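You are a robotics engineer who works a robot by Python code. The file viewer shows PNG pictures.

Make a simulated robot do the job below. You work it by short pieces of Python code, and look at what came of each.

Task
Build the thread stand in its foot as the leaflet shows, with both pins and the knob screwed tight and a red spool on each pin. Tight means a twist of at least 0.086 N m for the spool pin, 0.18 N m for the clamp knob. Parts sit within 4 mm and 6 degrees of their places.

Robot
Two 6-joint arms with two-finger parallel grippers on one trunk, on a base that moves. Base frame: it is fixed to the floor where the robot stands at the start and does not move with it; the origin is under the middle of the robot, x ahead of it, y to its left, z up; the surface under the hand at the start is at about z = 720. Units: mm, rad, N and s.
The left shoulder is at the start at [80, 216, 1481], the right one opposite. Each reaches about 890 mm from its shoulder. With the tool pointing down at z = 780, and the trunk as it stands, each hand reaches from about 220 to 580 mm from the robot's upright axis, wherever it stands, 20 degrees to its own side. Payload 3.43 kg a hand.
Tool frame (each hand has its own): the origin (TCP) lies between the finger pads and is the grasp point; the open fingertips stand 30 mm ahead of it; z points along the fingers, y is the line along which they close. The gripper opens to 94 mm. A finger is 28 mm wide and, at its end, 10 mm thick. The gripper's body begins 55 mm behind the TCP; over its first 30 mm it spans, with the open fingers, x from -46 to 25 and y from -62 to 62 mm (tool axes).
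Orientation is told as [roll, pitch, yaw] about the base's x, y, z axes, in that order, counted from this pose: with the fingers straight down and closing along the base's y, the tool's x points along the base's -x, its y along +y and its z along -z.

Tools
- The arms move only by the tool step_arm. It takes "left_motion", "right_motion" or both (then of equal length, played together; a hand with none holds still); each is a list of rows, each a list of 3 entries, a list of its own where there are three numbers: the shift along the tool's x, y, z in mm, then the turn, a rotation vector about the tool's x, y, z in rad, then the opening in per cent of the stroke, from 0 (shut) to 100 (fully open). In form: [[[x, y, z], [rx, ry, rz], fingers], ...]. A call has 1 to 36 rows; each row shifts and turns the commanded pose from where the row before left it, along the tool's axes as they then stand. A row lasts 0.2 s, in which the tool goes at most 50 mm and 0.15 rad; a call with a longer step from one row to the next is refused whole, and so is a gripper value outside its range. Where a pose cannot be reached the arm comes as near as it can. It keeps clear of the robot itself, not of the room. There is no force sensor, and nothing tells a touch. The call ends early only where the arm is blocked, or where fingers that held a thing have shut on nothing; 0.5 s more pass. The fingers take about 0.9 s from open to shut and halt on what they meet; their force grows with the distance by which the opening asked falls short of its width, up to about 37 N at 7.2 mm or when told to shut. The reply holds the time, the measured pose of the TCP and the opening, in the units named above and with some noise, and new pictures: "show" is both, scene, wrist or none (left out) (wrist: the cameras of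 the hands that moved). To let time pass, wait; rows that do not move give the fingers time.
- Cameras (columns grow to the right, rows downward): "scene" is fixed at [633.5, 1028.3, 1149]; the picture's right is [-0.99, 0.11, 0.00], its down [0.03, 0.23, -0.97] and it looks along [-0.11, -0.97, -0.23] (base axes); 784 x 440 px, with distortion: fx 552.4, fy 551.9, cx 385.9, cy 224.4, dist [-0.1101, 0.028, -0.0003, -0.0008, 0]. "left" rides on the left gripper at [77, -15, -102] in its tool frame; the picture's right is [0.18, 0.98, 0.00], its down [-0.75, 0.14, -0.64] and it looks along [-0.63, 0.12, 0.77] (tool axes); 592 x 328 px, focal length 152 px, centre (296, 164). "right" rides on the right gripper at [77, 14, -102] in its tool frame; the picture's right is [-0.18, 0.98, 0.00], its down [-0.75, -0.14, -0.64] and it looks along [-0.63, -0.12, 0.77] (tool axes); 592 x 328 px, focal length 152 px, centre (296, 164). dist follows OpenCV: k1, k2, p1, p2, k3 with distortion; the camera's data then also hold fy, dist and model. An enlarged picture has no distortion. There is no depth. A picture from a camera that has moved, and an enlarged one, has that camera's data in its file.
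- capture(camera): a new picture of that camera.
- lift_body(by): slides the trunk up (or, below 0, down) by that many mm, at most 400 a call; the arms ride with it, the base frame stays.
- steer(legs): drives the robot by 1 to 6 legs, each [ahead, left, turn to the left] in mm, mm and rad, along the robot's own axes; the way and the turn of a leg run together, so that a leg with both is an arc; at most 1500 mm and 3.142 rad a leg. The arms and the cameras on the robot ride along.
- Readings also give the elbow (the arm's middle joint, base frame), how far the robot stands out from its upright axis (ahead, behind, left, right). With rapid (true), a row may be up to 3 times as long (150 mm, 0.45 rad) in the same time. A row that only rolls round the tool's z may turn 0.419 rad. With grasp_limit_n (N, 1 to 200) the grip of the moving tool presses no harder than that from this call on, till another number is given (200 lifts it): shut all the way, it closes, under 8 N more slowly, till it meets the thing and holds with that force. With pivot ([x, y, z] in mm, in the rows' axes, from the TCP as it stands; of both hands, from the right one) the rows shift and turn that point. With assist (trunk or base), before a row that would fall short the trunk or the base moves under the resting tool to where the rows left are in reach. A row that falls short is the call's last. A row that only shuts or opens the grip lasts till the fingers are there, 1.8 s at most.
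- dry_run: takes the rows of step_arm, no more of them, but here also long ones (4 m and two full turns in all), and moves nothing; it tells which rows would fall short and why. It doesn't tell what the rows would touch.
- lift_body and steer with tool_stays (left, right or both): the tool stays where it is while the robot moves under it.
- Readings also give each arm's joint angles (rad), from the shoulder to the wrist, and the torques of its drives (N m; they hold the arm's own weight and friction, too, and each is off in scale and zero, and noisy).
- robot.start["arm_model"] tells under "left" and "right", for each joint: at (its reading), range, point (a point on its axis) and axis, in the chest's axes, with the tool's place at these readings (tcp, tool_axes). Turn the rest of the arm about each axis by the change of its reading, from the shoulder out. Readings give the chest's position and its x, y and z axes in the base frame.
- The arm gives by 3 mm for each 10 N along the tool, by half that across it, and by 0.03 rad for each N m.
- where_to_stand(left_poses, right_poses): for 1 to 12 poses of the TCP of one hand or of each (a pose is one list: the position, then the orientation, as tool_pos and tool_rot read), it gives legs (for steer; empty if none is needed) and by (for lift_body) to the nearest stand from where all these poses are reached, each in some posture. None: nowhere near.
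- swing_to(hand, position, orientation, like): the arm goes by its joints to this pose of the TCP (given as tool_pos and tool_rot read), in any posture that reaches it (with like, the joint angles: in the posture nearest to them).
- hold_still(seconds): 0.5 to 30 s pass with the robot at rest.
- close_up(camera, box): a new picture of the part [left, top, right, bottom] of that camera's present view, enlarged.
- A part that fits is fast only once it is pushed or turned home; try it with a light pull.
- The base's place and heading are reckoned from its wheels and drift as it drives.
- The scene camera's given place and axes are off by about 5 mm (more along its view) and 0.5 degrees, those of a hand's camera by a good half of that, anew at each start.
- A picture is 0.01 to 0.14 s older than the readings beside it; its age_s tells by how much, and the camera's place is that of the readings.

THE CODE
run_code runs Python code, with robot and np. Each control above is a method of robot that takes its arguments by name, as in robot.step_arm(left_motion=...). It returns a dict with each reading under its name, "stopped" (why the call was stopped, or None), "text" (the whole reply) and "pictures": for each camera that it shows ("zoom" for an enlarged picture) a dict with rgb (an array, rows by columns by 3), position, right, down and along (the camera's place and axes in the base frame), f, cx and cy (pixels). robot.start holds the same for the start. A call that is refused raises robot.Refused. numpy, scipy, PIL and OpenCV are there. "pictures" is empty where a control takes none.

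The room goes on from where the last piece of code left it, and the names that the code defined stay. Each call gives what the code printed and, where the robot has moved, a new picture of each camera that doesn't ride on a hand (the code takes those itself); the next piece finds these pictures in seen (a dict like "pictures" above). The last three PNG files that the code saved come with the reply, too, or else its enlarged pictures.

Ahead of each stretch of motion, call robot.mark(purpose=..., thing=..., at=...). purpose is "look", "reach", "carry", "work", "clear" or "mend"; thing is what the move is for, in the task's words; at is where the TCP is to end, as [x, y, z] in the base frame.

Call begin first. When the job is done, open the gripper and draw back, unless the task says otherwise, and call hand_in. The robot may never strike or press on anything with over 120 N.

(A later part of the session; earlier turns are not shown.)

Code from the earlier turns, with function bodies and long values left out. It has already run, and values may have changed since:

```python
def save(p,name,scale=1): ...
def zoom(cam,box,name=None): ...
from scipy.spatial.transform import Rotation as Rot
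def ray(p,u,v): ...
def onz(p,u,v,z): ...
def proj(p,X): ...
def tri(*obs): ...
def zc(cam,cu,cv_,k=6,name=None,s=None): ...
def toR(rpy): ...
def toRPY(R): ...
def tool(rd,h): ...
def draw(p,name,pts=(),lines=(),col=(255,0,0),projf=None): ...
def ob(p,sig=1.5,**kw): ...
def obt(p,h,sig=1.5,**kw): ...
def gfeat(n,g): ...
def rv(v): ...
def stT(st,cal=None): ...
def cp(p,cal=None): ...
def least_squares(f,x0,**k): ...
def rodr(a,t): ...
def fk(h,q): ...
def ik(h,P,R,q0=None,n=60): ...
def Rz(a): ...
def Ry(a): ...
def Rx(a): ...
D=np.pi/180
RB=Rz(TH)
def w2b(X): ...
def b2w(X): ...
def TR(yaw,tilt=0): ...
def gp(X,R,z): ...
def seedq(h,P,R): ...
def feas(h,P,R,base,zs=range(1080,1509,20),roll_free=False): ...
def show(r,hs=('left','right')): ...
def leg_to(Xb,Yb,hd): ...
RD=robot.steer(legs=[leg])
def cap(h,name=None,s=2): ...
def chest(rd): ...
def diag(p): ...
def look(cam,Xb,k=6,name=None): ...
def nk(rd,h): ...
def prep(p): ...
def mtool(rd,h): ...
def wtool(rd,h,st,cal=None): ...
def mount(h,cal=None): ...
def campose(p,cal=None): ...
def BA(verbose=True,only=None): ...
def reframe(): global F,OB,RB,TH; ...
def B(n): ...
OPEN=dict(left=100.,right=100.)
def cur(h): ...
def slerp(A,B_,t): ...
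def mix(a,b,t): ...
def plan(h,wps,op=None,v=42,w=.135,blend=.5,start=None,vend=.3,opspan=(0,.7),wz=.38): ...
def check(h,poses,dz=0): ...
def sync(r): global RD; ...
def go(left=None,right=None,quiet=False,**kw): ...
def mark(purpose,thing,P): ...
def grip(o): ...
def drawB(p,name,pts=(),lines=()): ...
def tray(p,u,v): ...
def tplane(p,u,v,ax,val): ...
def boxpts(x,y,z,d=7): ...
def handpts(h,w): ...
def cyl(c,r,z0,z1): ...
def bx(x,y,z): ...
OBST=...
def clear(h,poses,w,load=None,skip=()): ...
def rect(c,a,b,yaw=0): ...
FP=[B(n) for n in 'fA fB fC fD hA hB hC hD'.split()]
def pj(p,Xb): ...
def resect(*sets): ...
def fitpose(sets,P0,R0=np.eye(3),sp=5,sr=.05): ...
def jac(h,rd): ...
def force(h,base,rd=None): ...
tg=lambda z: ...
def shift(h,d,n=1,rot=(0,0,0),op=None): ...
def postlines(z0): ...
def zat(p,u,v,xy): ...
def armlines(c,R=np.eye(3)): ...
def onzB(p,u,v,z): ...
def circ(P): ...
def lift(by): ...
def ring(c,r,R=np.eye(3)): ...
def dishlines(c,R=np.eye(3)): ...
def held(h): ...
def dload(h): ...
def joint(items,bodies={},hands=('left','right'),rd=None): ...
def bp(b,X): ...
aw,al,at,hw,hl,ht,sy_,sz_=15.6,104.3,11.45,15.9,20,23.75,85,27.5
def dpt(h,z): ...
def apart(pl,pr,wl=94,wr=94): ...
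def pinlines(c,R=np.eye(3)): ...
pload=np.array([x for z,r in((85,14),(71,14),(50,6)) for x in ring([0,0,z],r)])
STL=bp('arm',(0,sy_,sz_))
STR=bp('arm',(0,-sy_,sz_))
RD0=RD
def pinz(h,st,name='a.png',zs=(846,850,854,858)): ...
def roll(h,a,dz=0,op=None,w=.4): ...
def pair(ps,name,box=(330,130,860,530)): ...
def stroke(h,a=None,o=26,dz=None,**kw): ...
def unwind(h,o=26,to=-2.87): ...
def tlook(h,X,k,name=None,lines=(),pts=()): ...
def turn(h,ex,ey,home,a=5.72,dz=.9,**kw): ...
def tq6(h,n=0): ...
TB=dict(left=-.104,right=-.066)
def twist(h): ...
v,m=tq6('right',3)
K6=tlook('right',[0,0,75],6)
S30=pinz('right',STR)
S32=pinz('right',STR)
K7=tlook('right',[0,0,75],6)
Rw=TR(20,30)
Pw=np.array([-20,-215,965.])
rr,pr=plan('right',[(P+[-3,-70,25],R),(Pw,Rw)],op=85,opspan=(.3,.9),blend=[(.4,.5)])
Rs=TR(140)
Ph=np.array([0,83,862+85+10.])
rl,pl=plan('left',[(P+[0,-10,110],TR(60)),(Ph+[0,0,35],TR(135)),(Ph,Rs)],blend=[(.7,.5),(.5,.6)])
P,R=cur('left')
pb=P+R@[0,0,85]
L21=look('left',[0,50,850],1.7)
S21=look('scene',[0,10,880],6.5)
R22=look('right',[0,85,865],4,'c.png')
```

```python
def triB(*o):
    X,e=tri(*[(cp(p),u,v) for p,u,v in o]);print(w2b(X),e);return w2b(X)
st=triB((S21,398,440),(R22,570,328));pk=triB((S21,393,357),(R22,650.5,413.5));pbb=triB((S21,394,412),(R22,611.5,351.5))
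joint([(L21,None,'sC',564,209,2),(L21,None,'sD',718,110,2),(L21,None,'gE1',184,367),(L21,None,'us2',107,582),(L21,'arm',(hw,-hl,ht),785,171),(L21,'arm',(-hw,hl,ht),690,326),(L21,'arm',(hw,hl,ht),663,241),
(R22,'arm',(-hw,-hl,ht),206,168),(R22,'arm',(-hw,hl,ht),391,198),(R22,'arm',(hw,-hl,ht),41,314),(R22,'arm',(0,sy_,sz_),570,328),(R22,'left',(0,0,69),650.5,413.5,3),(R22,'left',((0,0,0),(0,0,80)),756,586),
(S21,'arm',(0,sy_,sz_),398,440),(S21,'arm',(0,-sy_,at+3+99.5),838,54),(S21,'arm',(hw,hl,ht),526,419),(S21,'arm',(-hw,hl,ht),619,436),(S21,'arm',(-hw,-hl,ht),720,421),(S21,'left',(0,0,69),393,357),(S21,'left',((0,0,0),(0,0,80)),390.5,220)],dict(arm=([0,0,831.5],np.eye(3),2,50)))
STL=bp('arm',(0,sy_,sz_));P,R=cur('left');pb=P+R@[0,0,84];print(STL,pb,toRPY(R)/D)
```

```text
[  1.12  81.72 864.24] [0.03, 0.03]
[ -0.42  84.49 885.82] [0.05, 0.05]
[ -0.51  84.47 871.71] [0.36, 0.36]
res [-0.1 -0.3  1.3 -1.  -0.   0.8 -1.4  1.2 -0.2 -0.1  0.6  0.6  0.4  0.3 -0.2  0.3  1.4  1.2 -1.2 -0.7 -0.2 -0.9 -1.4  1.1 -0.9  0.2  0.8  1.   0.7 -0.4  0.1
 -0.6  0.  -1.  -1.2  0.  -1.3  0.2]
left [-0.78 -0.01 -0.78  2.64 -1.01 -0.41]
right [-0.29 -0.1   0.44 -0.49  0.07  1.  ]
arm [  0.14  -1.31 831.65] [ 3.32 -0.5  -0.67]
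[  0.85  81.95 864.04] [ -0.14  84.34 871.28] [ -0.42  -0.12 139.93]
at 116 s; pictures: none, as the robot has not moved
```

```python
RD0=RD
mark('work','spool pin',[0,85,930])
go(left=shift('left',[1.35,-2.55,-4])+shift('left',[0,0,-3])+shift('left',[0,.2,-6],2));print(force('left',RD0))
R23=look('right',[0,85,865],4,'c.png');S33=pinz('left',np.array([.7,85,858.9]))
```

```text
["left joints allow a turn about the tool's z of: [5.76, 0.0]"]
t 117.3 stopped None base [243.5, -7.1, -0.737] chest [243.8, -7.3, 1496.3]
  left [  1.57  80.51 944.05] [ -0.49  -0.   139.91] w 11.2 q [-0.438, 0.122, 0.0, 1.592, -0.009, -1.714, 2.855] tq [-0.75, 10.4, -0.64, 7.23, 0.06, 0.07, -0.16]
[-0.81 -0.45 -0.97 -0.1  -0.14 -0.  ]
at 117 s; pictures: scene, c.png, a.png
```

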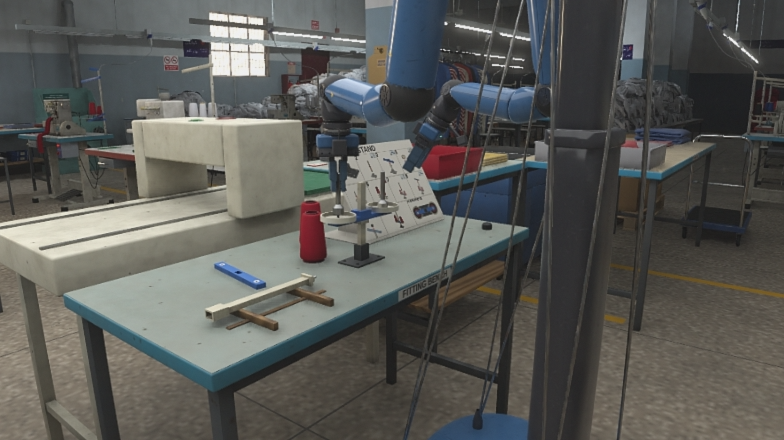

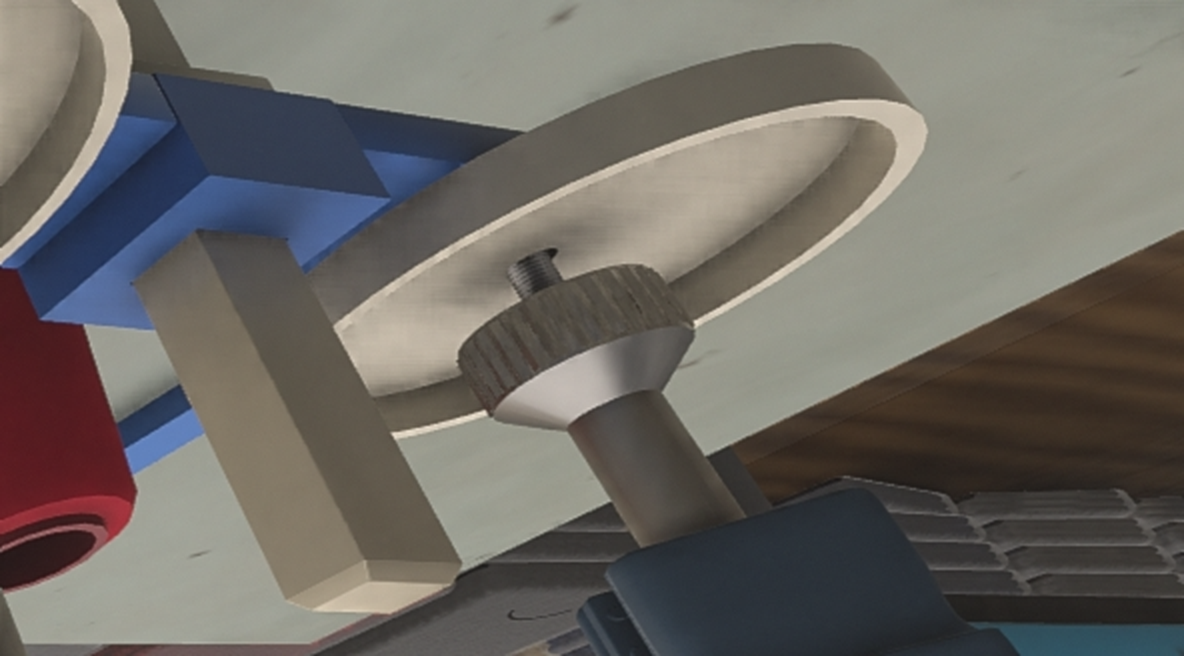

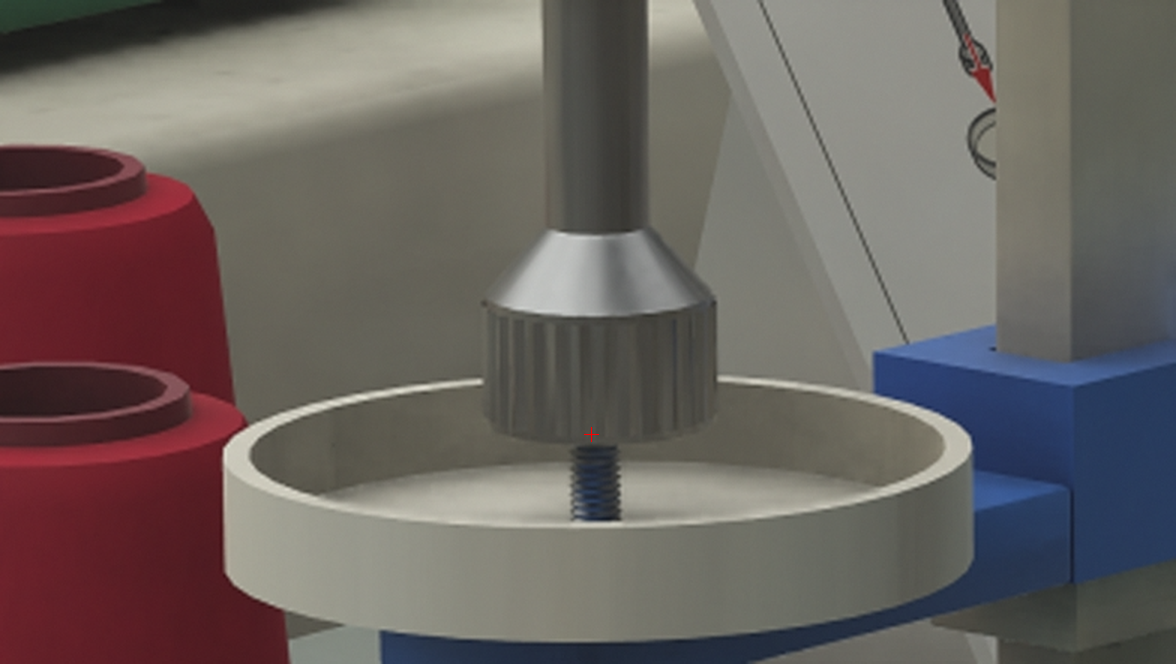

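```python
go(left=shift('left',[.1,1.3,0])+shift('left',[0,.3,-5],2));print(force('left',RD0))
R23=look('right',[0,85,865],4,'c.png');S33=pinz('left',np.array([.7,85,858.9]))
```

```text
["left joints allow a turn about the tool's z of: [5.76, 0.0]"]
t 118.2 stopped None base [243.5, -7.1, -0.737] chest [243.8, -7.1, 1496.3]
  left [  1.78  83.22 938.95] [ -0.61  -0.2  139.95] w 11.2 q [-0.435, 0.12, 0.0, 1.58, -0.01, -1.7, 2.854] tq [-0.95, 9.76, -0.36, 6.59, 0.35, 0.24, -0.07]
[-0.53 -1.51 -3.55 -0.2  -0.12  0.09]
at 118 s; pictures: scene, c.png, a.png
```

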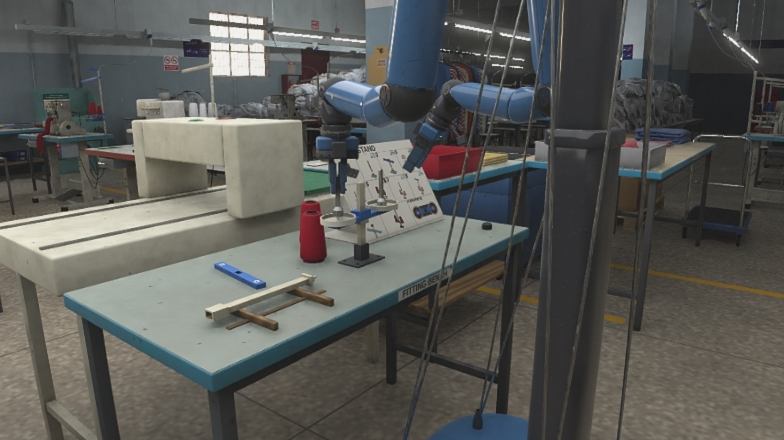

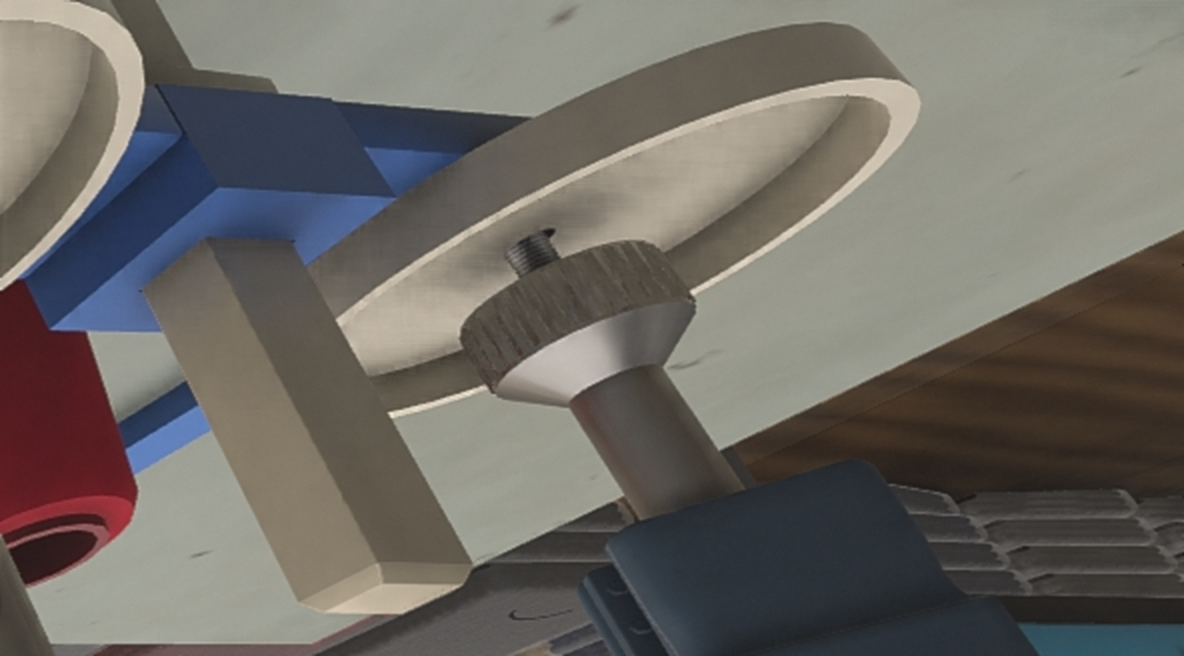

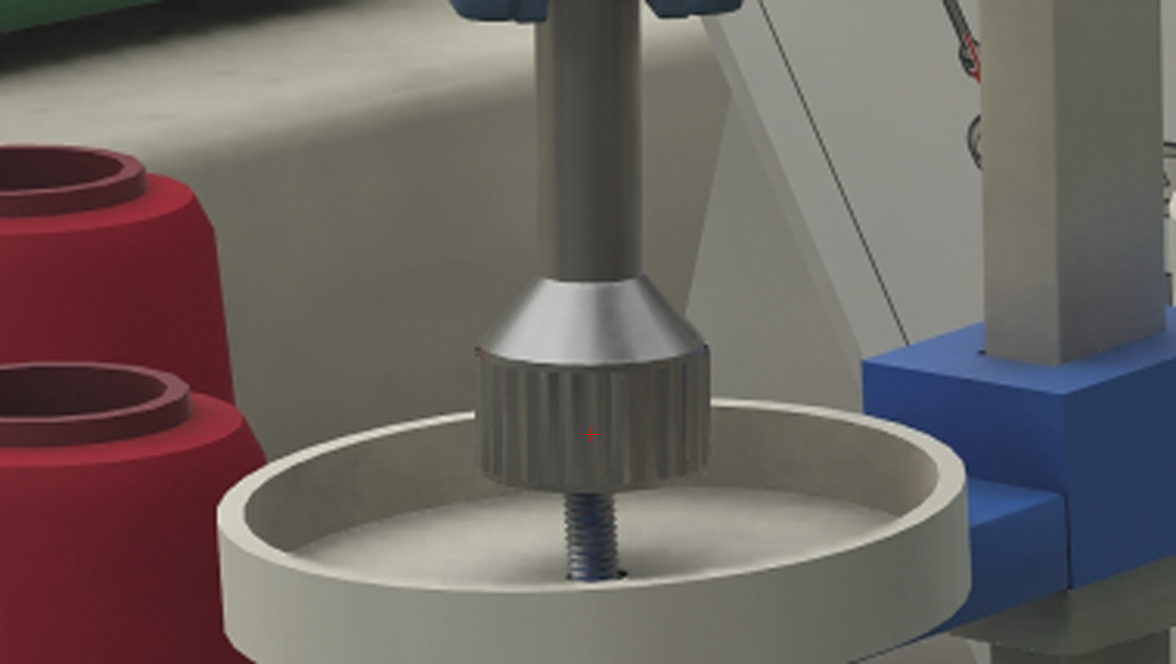

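```python
rows=shift('left',[.7,.3,0],1);rows[0][1]=[0,0,.14]
go(left=rows+[[[0,0,0],[0,0,.2],0]]);print(force('left',RD0))
R23=look('right',[0,85,865],6,'c.png');S33=pinz('left',np.array([.7,85,858.9]))
```

```text
["left joints allow a turn about the tool's z of: [5.411, -0.349]"]
t 119.1 stopped None base [243.5, -7.1, -0.737] chest [244.0, -7.1, 1496.2]
  left [  1.91  83.55 939.14] [ -0.34  -0.11 120.47] w 11.2 q [-0.431, 0.119, 0.0, 1.581, -0.005, -1.698, 2.508] tq [-1.26, 10.46, -0.59, 7.11, 0.81, 0.51, -0.11]
[-0.21 -2.71 -2.97 -0.45 -0.13  0.05]
at 119 s; pictures: scene, c.png, a.png
```

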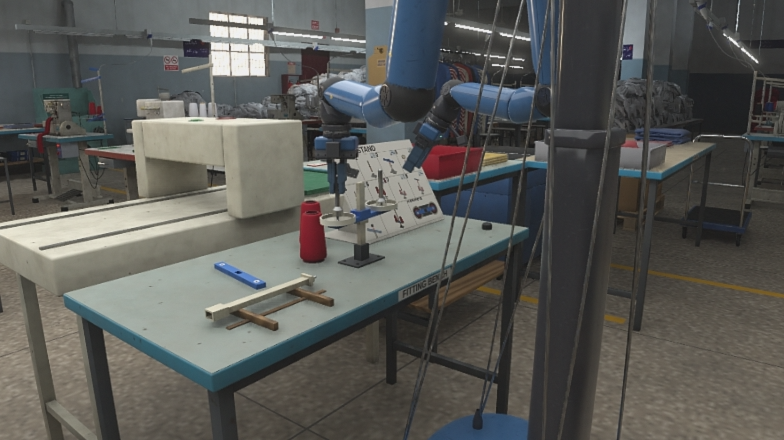

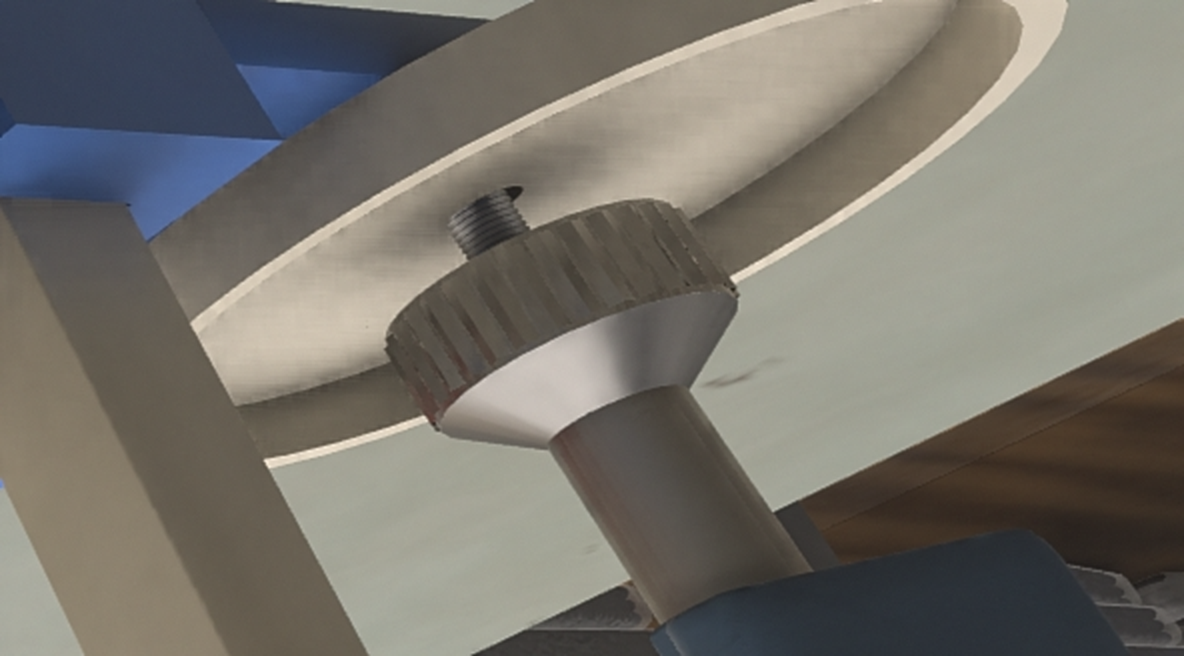

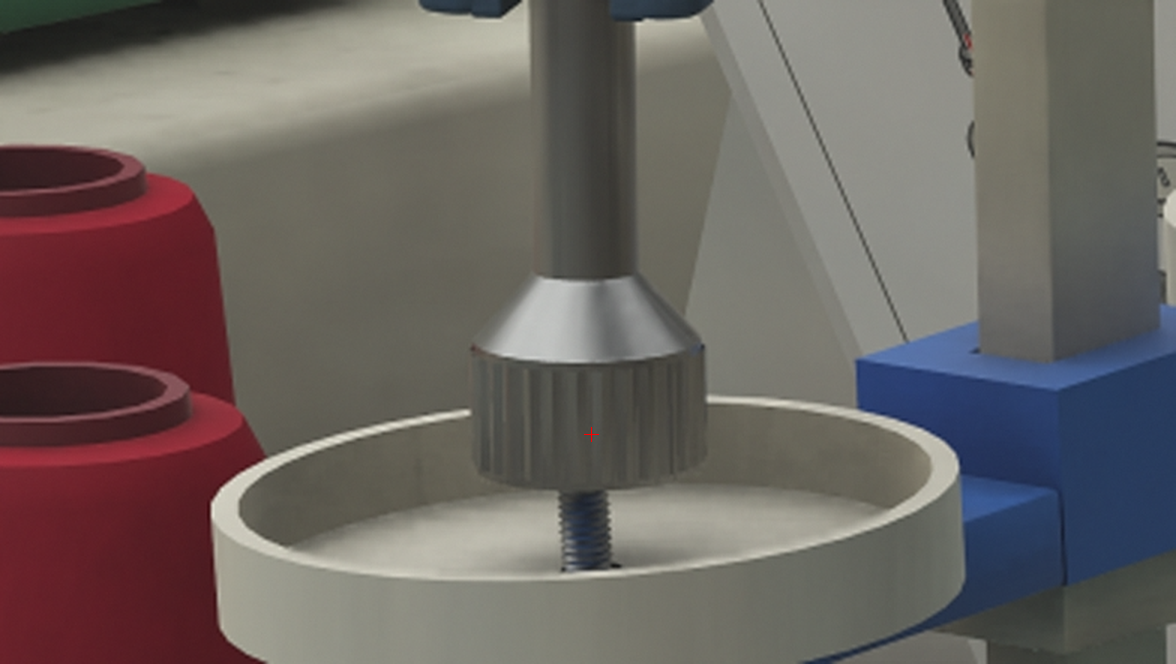

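```python
def pivrows(h,pt,d,rot,n):
    "move tool point pt by d and turn by rot (bench axes), purely relative"
    P,R=cur(h);c=P+R@np.array(pt,float);ps=[]
    for t in np.linspace(0,1,n+1):
        Q=rv(np.array(rot,float)*t)@R;ps.append((c+np.array(d,float)*t-Q@np.array(pt,float),Q))
    return [[(a[1].T@(b[0]-a[0])).round(3).tolist(),Rot.from_matrix(a[1].T@b[1]).as_rotvec().round(5).tolist(),OPEN[h]] for a,b in zip(ps,ps[1:])]
mark('mend','spool pin',[1.5,77,950])
go(left=pivrows('left',[0,0,84],[0,-2,12],np.array([3.5,-.2,0])*D,4));print(force('left',RD0))
R23=look('right',[0,82,870],6,'c.png');S33=look('scene',[1,82,875],18,'a.png')
```

```text
["left joints allow a turn about the tool's z of: [5.411, -0.349]"]
t 120.3 stopped None base [243.5, -7.1, -0.737] chest [243.6, -7.7, 1496.2]
  left [  1.76  74.07 949.35] [ -2.17  -3.03 120.39] w 11.2 q [-0.476, 0.143, 0.0, 1.581, -0.059, -1.749, 2.543] tq [0.39, 11.16, -0.58, 7.85, -0.13, -0.14, -0.12]
[-0.29  1.93  1.72 -0.31  0.06  0.04]
at 120 s; pictures: scene, c.png, a.png
```

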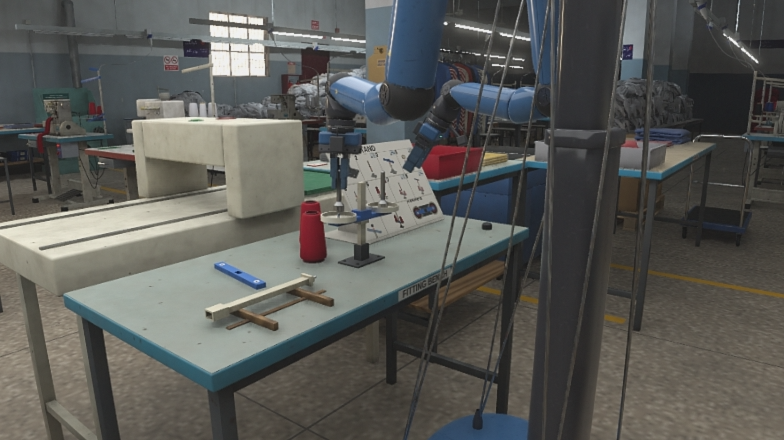

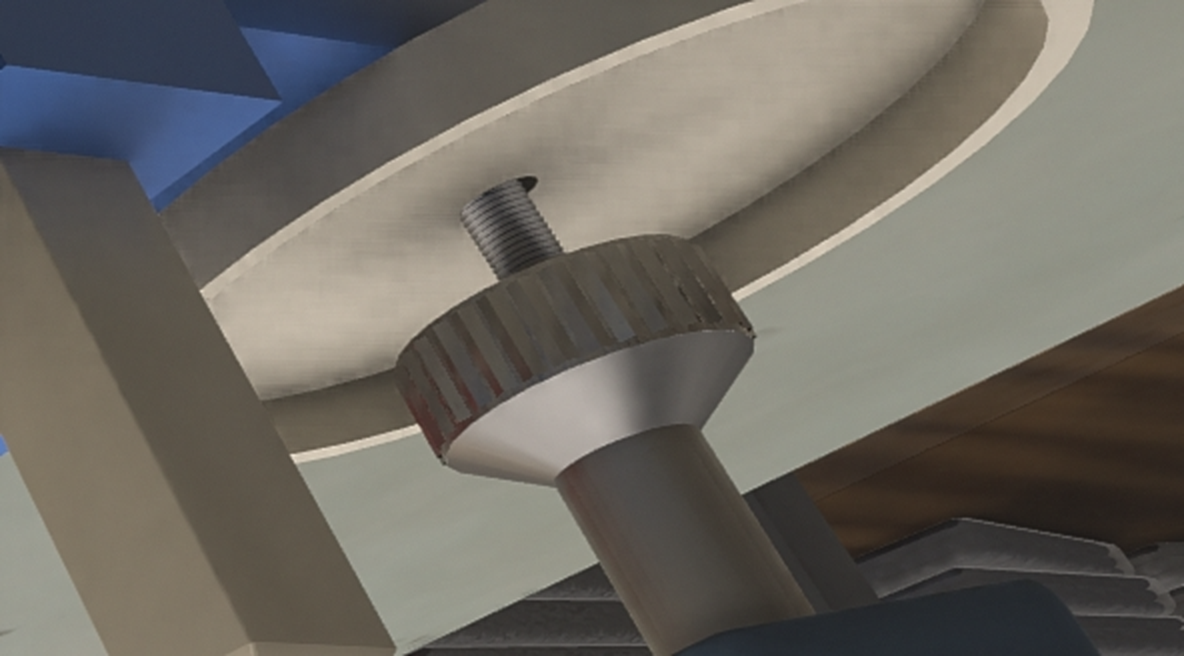

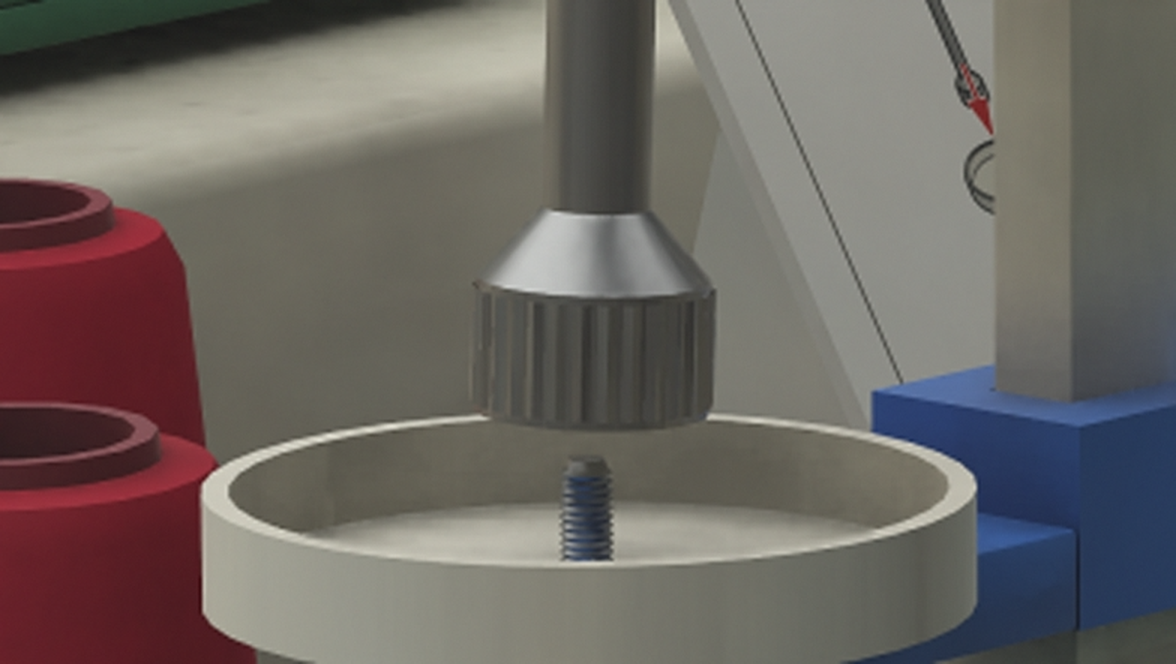

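```python
from scipy.ndimage import map_coordinates
def edge(p,a,b,w=7,n=25):
    "refine a straight edge between shown-pixel points a,b"
    im=p['rgb'].astype(float);s=p['s'];a=np.array(a,float);b=np.array(b,float);d=(b-a)/np.linalg.norm(b-a);nr=np.array([-d[1],d[0]]);o=np.arange(-w,w+.01,.25);out=[]
    for lo,hi in((0,.5),(.5,1)):
        ts=np.linspace(lo,hi,n);Q=a+ts[:,None,None]*(b-a)+o[None,:,None]*nr;Q=Q/s-.5
        pr=np.stack([map_coordinates(im[...,c],[Q[...,1],Q[...,0]],order=3,mode='nearest') for c in range(3)],-1)
        g=np.linalg.norm(np.gradient(pr,axis=1),axis=2).mean(0);i=int(np.argmax(g));m=np.abs(o-o[i])<=2;c=(o[m]*g[m]**2).sum()/(g[m]**2).sum()
        out.append(a+(lo+hi)/2*(b-a)+c*nr)
    return out
def bisect(p,e1,e2,ref=True):
    c=cp(p);ns=[]
    for e in(e1,e2):
        a,b=edge(p,*e) if ref else e;n=np.cross(ray(c,*a)[1],ray(c,*b)[1]);ns.append(n/np.linalg.norm(n))
    n=(ns[0]+ns[1]);n=n/np.linalg.norm(n)@RB;return n,n@w2b(c['position'])
def axis_at(pl,z):
    A=np.array([n[:2] for n,d in pl]);b=np.array([d-n[2]*z for n,d in pl]);return np.r_[np.linalg.lstsq(A,b,rcond=None)[0],z]
pp=[bisect(S33,((546,10),(545,200)),((656,10),(650,200))),bisect(R23,((560,489),(650,648)),((704,436),(811,607)))]
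pk=[bisect(S33,((473,295),(470,395)),((717,300),(714,400))),pp[1]]
sp=[bisect(S33,((562,480),(561,555)),((612,480),(613,555))),bisect(R23,((466,223),(498,277)),((532,198),(563,248)))]
for z in(850,855,860.5,875,900): print(z,'pin',axis_at(pp,z)[:2],axis_at(pk,z)[:2],'stud',axis_at(sp,z)[:2])
print(zat(S33,587,460,axis_at(sp,858)));P,R=cur('left');print(P+R@[0,0,84],R[:,2])
S34=look('scene',[0,10,880],6.5,'a.png');R24=look('right',[0,0,870],2.2,'b.png');L24=look('left',[0,60,850],2.6,'c.png')
```

```text
850 pin [ 2.69 81.48] [ 2.63 81.34] stud [ 1.61 82.53]
855 pin [ 2.65 81.13] [ 2.58 80.95] stud [ 1.43 82.02]
860.5 pin [ 2.61 80.75] [ 2.51 80.52] stud [ 1.24 81.46]
875 pin [ 2.49 79.74] [ 2.34 79.38] stud [ 0.72 79.98]
900 pin [ 2.29 78.  ] [ 2.05 77.43] stud [-0.17 77.43]
[  1.62  81.99 860.39]
[  2.26  79.51 865.53] [ 0.01  0.06 -1.  ]
at 120 s; pictures: a.png, b.png, c.png
```

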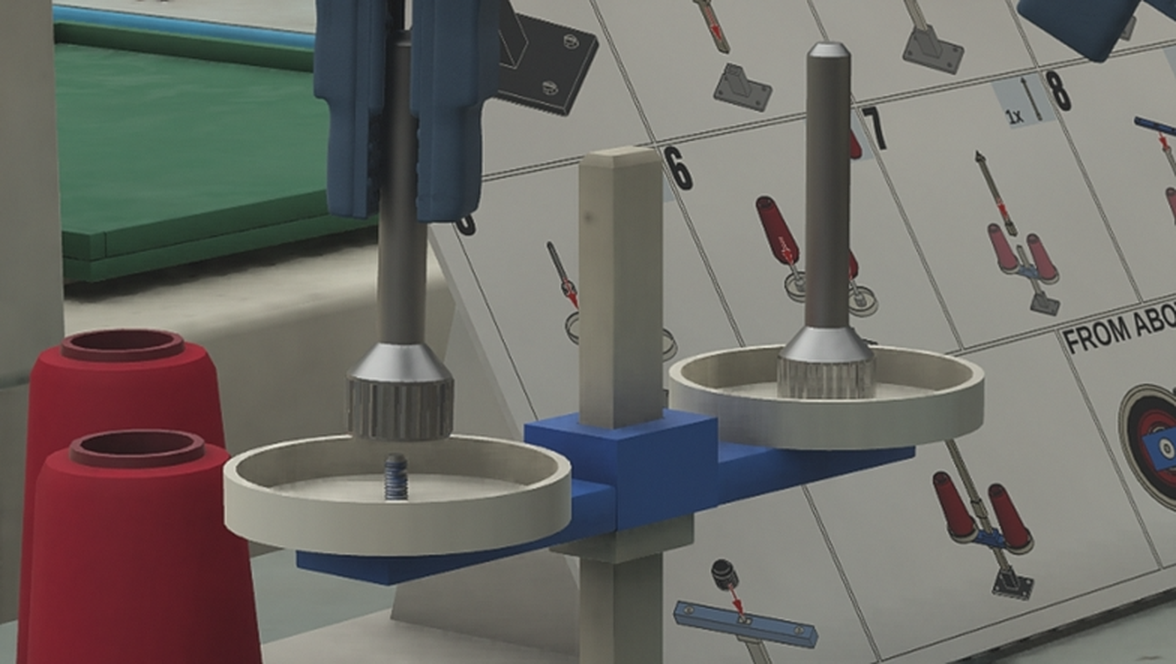

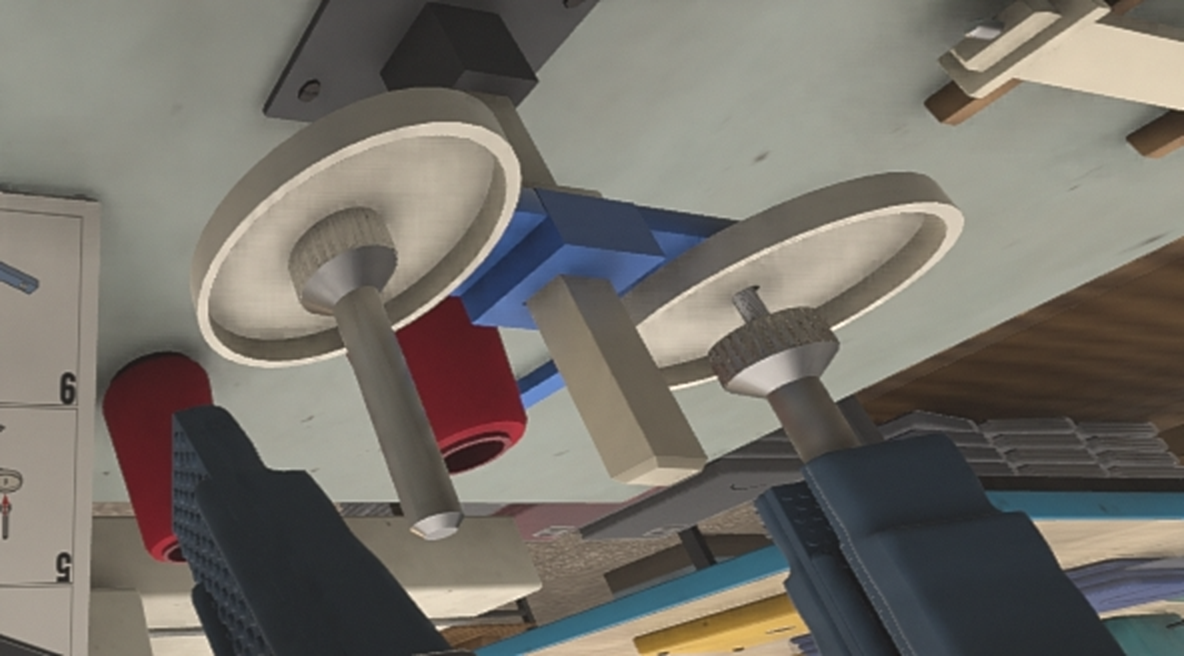

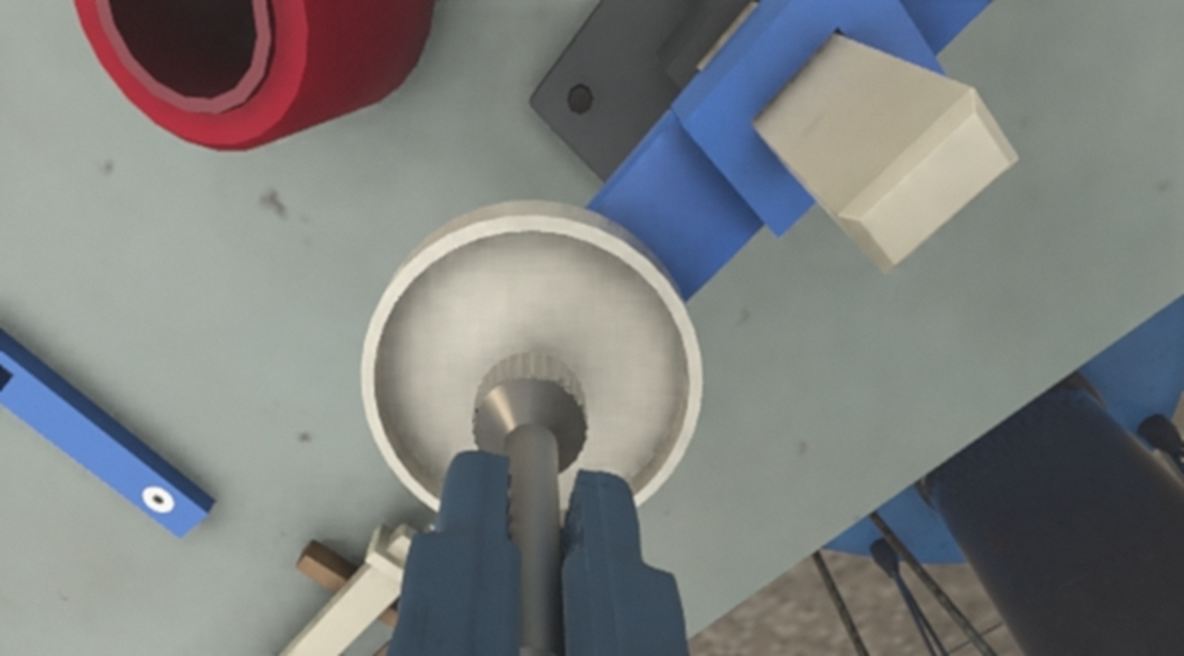

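```python
go(left=pivrows('left',[0,0,84],[-1,1.8,-3],np.array([-2.6,.1,0])*D,3));print(force('left',RD0))
R23=look('right',[0,82,870],6,'c.png');S33=look('scene',[1,82,875],18,'a.png')
```

```text
["left joints allow a turn about the tool's z of: [5.411, -0.349]"]
t 121.3 stopped None base [243.5, -7.1, -0.737] chest [243.8, -7.5, 1496.2]
  left [  1.21  81.78 947.26] [ -0.79  -0.66 120.47] w 11.2 q [-0.442, 0.122, 0.0, 1.602, -0.017, -1.728, 2.517] tq [0.0, 11.43, -0.75, 7.05, -0.14, -0.09, -0.16]
[ 1.31  0.47 -0.08 -0.03  0.33  0.01]
at 121 s; pictures: scene, c.png, a.png
```

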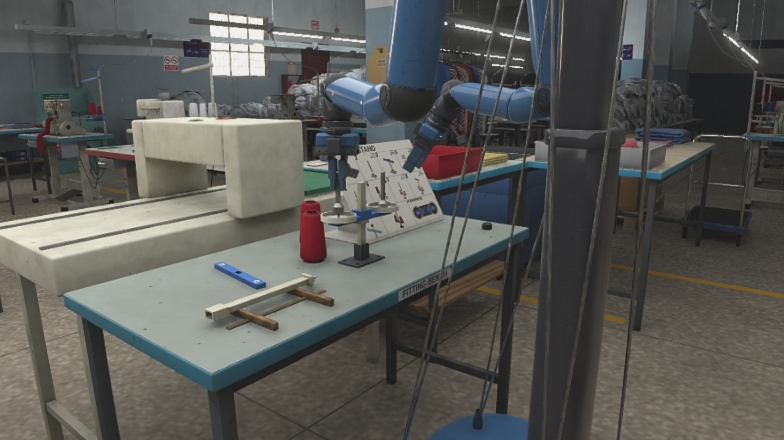

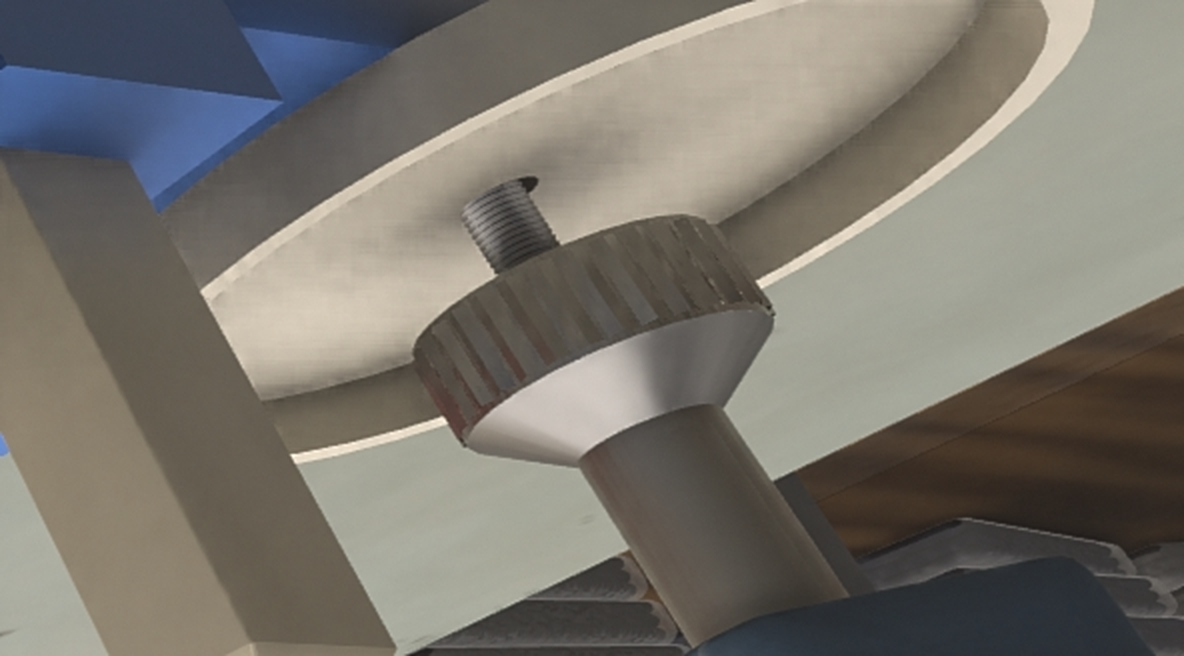

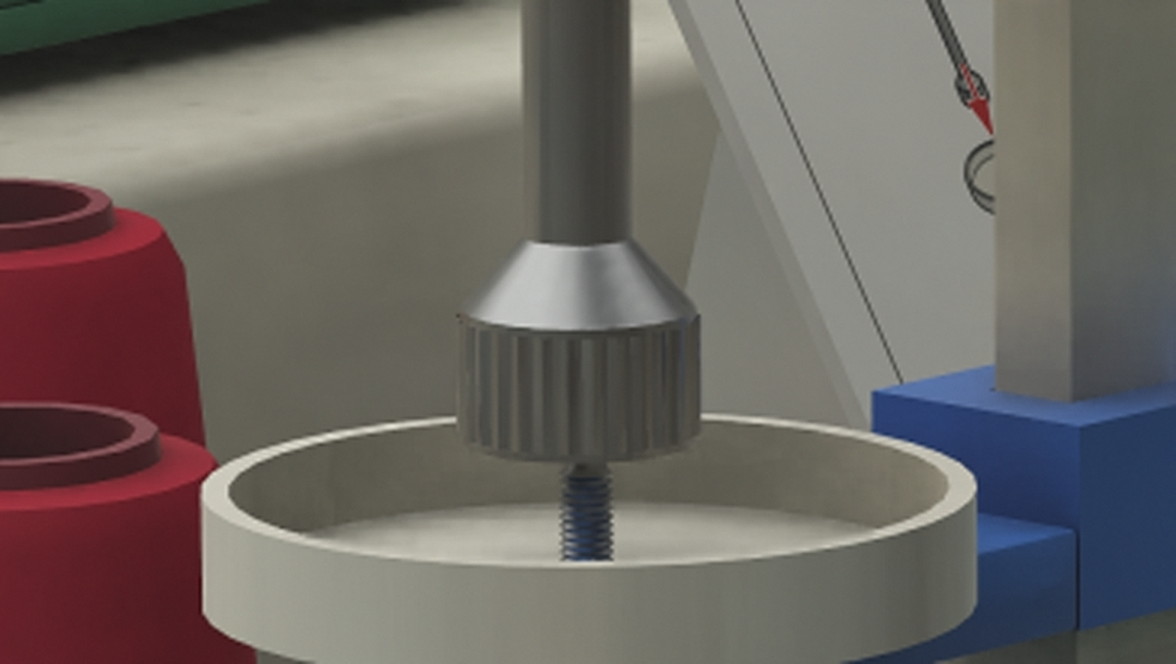

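```python
pp=[bisect(S33,((522,10),(524,230)),((632,10),(631,230))),bisect(R23,((584,466),(687,639)),((726,413),(845,592)))]
def vplane(p,u,v,dirn):
    o,d=ray(cp(p),u,v);n=np.cross(d@RB,dirn);n/=np.linalg.norm(n);return n,n@w2b(o)
e1=edge(R23,(466,223),(494,270));e2=edge(R23,(532,198),(558,241));m=np.mean(e1+e2,0)
f1=edge(S33,(562,480),(561,555));f2=edge(S33,(612,480),(613,555));m2=np.mean(f1+f2,0);print(e1,e2,f1,f2)
sd_=np.array([0,-.018,1]);sp=[vplane(S33,*m2,sd_),vplane(R23,*m,sd_)]
for z in(855,860.5,875): print(z,'pin',axis_at(pp,z)[:2],'stud',axis_at(sp,z)[:2])
```

```text
[array([471.25, 235.79]), array([485.99, 258.85])] [array([537.85, 209.15]), array([551.28, 230.38])] [array([561.35, 498.74]), array([561.82, 536.26])] [array([611.46, 498.76]), array([611.92, 536.26])]
855 pin [ 1.55 83.11] stud [ 1.52 82.36]
860.5 pin [ 1.53 83.04] stud [ 1.52 82.26]
875 pin [ 1.48 82.87] stud [ 1.52 82.  ]
at 121 s; pictures: none, as the robot has not moved
```

```python
mark('work','spool pin',[1,83,930])
go(left=shift('left',[0,-.7,-1.2])+shift('left',[0,0,-1.2])+shift('left',[0,0.1,-4],2));print(force('left',RD0))
R23=look('right',[0,82,870],6,'c.png');S33=look('scene',[1,82,875],18,'a.png')
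```

```text
["left joints allow a turn about the tool's z of: [5.411, -0.349]"]
t 122.6 stopped None base [243.5, -7.1, -0.737] chest [243.8, -7.7, 1496.2]
  left [  1.67  81.82 940.55] [ -0.75  -0.85 120.47] w 11.2 q [-0.442, 0.124, 0.0, 1.578, -0.019, -1.707, 2.517] tq [-0.42, 11.47, -0.39, 7.48, -0.22, 0.09, -0.09]
[ 0.64 -0.24  0.21  0.08  0.02  0.07]
at 123 s; pictures: scene, c.png, a.png
```

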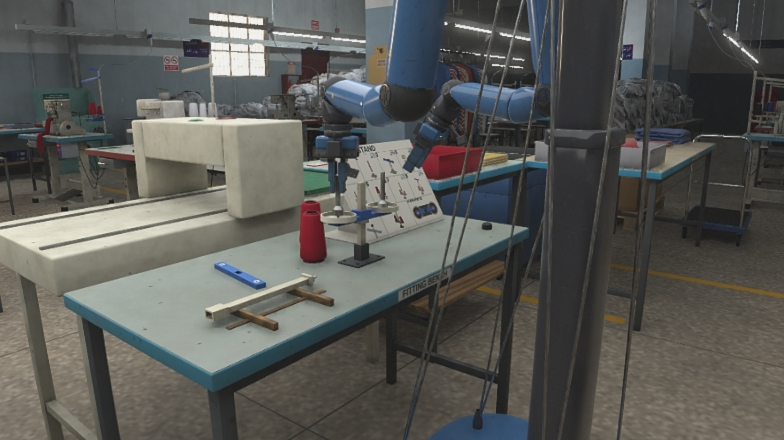

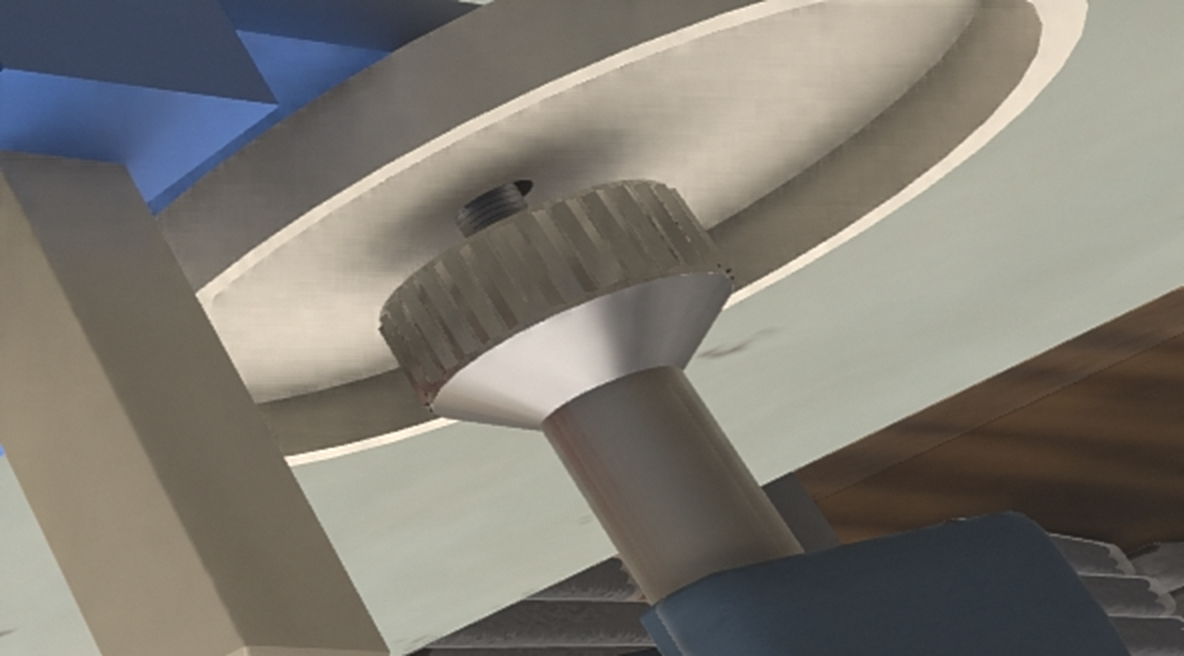

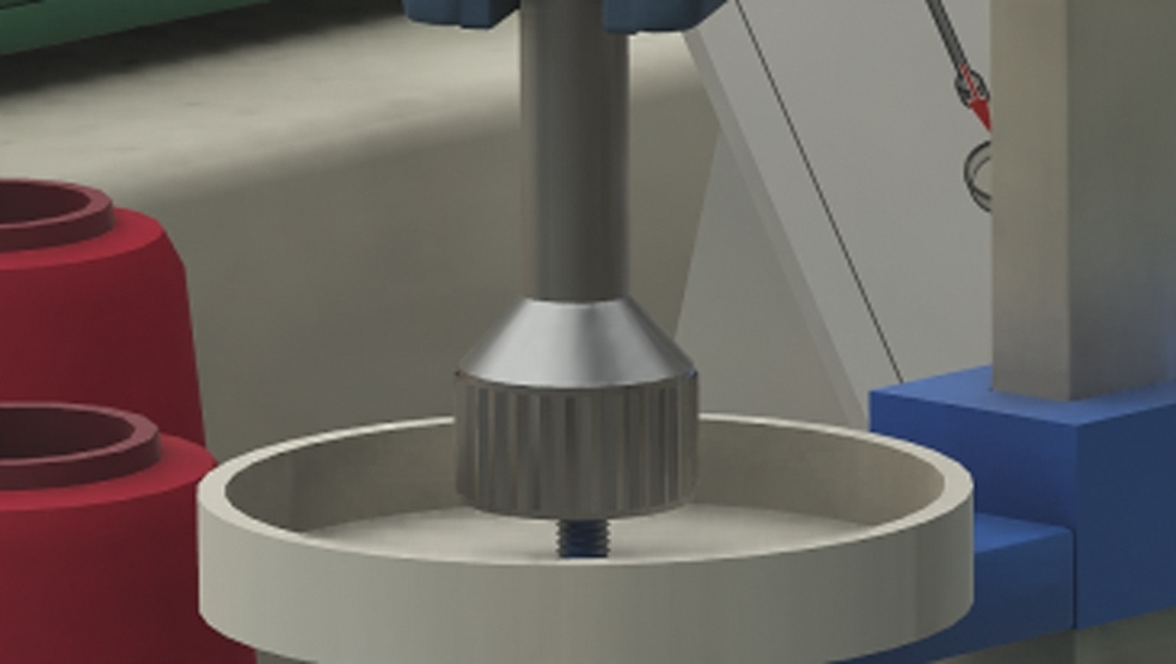

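```python
go(left=pivrows('left',[0,0,84],[-.8,1,-7.8],np.array([-.8,0,0])*D,3),quiet=True);print(force('left',RD0))
S35=look('scene',[1,82,875],18)
go(left=roll('left',5.35,.7,w=.41));print(force('left',RD0))
S36=look('scene',[1,82,875],18);pair([S35,S36],'a.png',(190,200,990,664))
K1=tlook('left',[0,0,25],3,'b.png',[ring([0,0,84-z],r) for z,r in((0,13.5),(15,13.5),(99.5,3.3))])
```

```text
["left joints allow a turn about the tool's z of: [5.411, -0.349]"]
[-0.14 -2.34 -4.82  0.2  -0.19  0.16]
["left joints allow a turn about the tool's z of: [0.175, -5.76]"]
t 126.8 stopped None base [243.5, -7.1, -0.737] chest [243.8, -6.8, 1495.0]
  left [ -0.52  82.88 932.87] [ -0.     0.4  173.97] w 11.2 q [-0.431, 0.113, 0.0, 1.571, -0.002, -1.677, -2.84] tq [-0.66, 9.0, -0.63, 6.65, 0.37, 0.19, -0.11]
[-1.6  -0.34 -3.66 -0.42 -0.29  0.05]
at 127 s; pictures: scene, a.png, b.png
```

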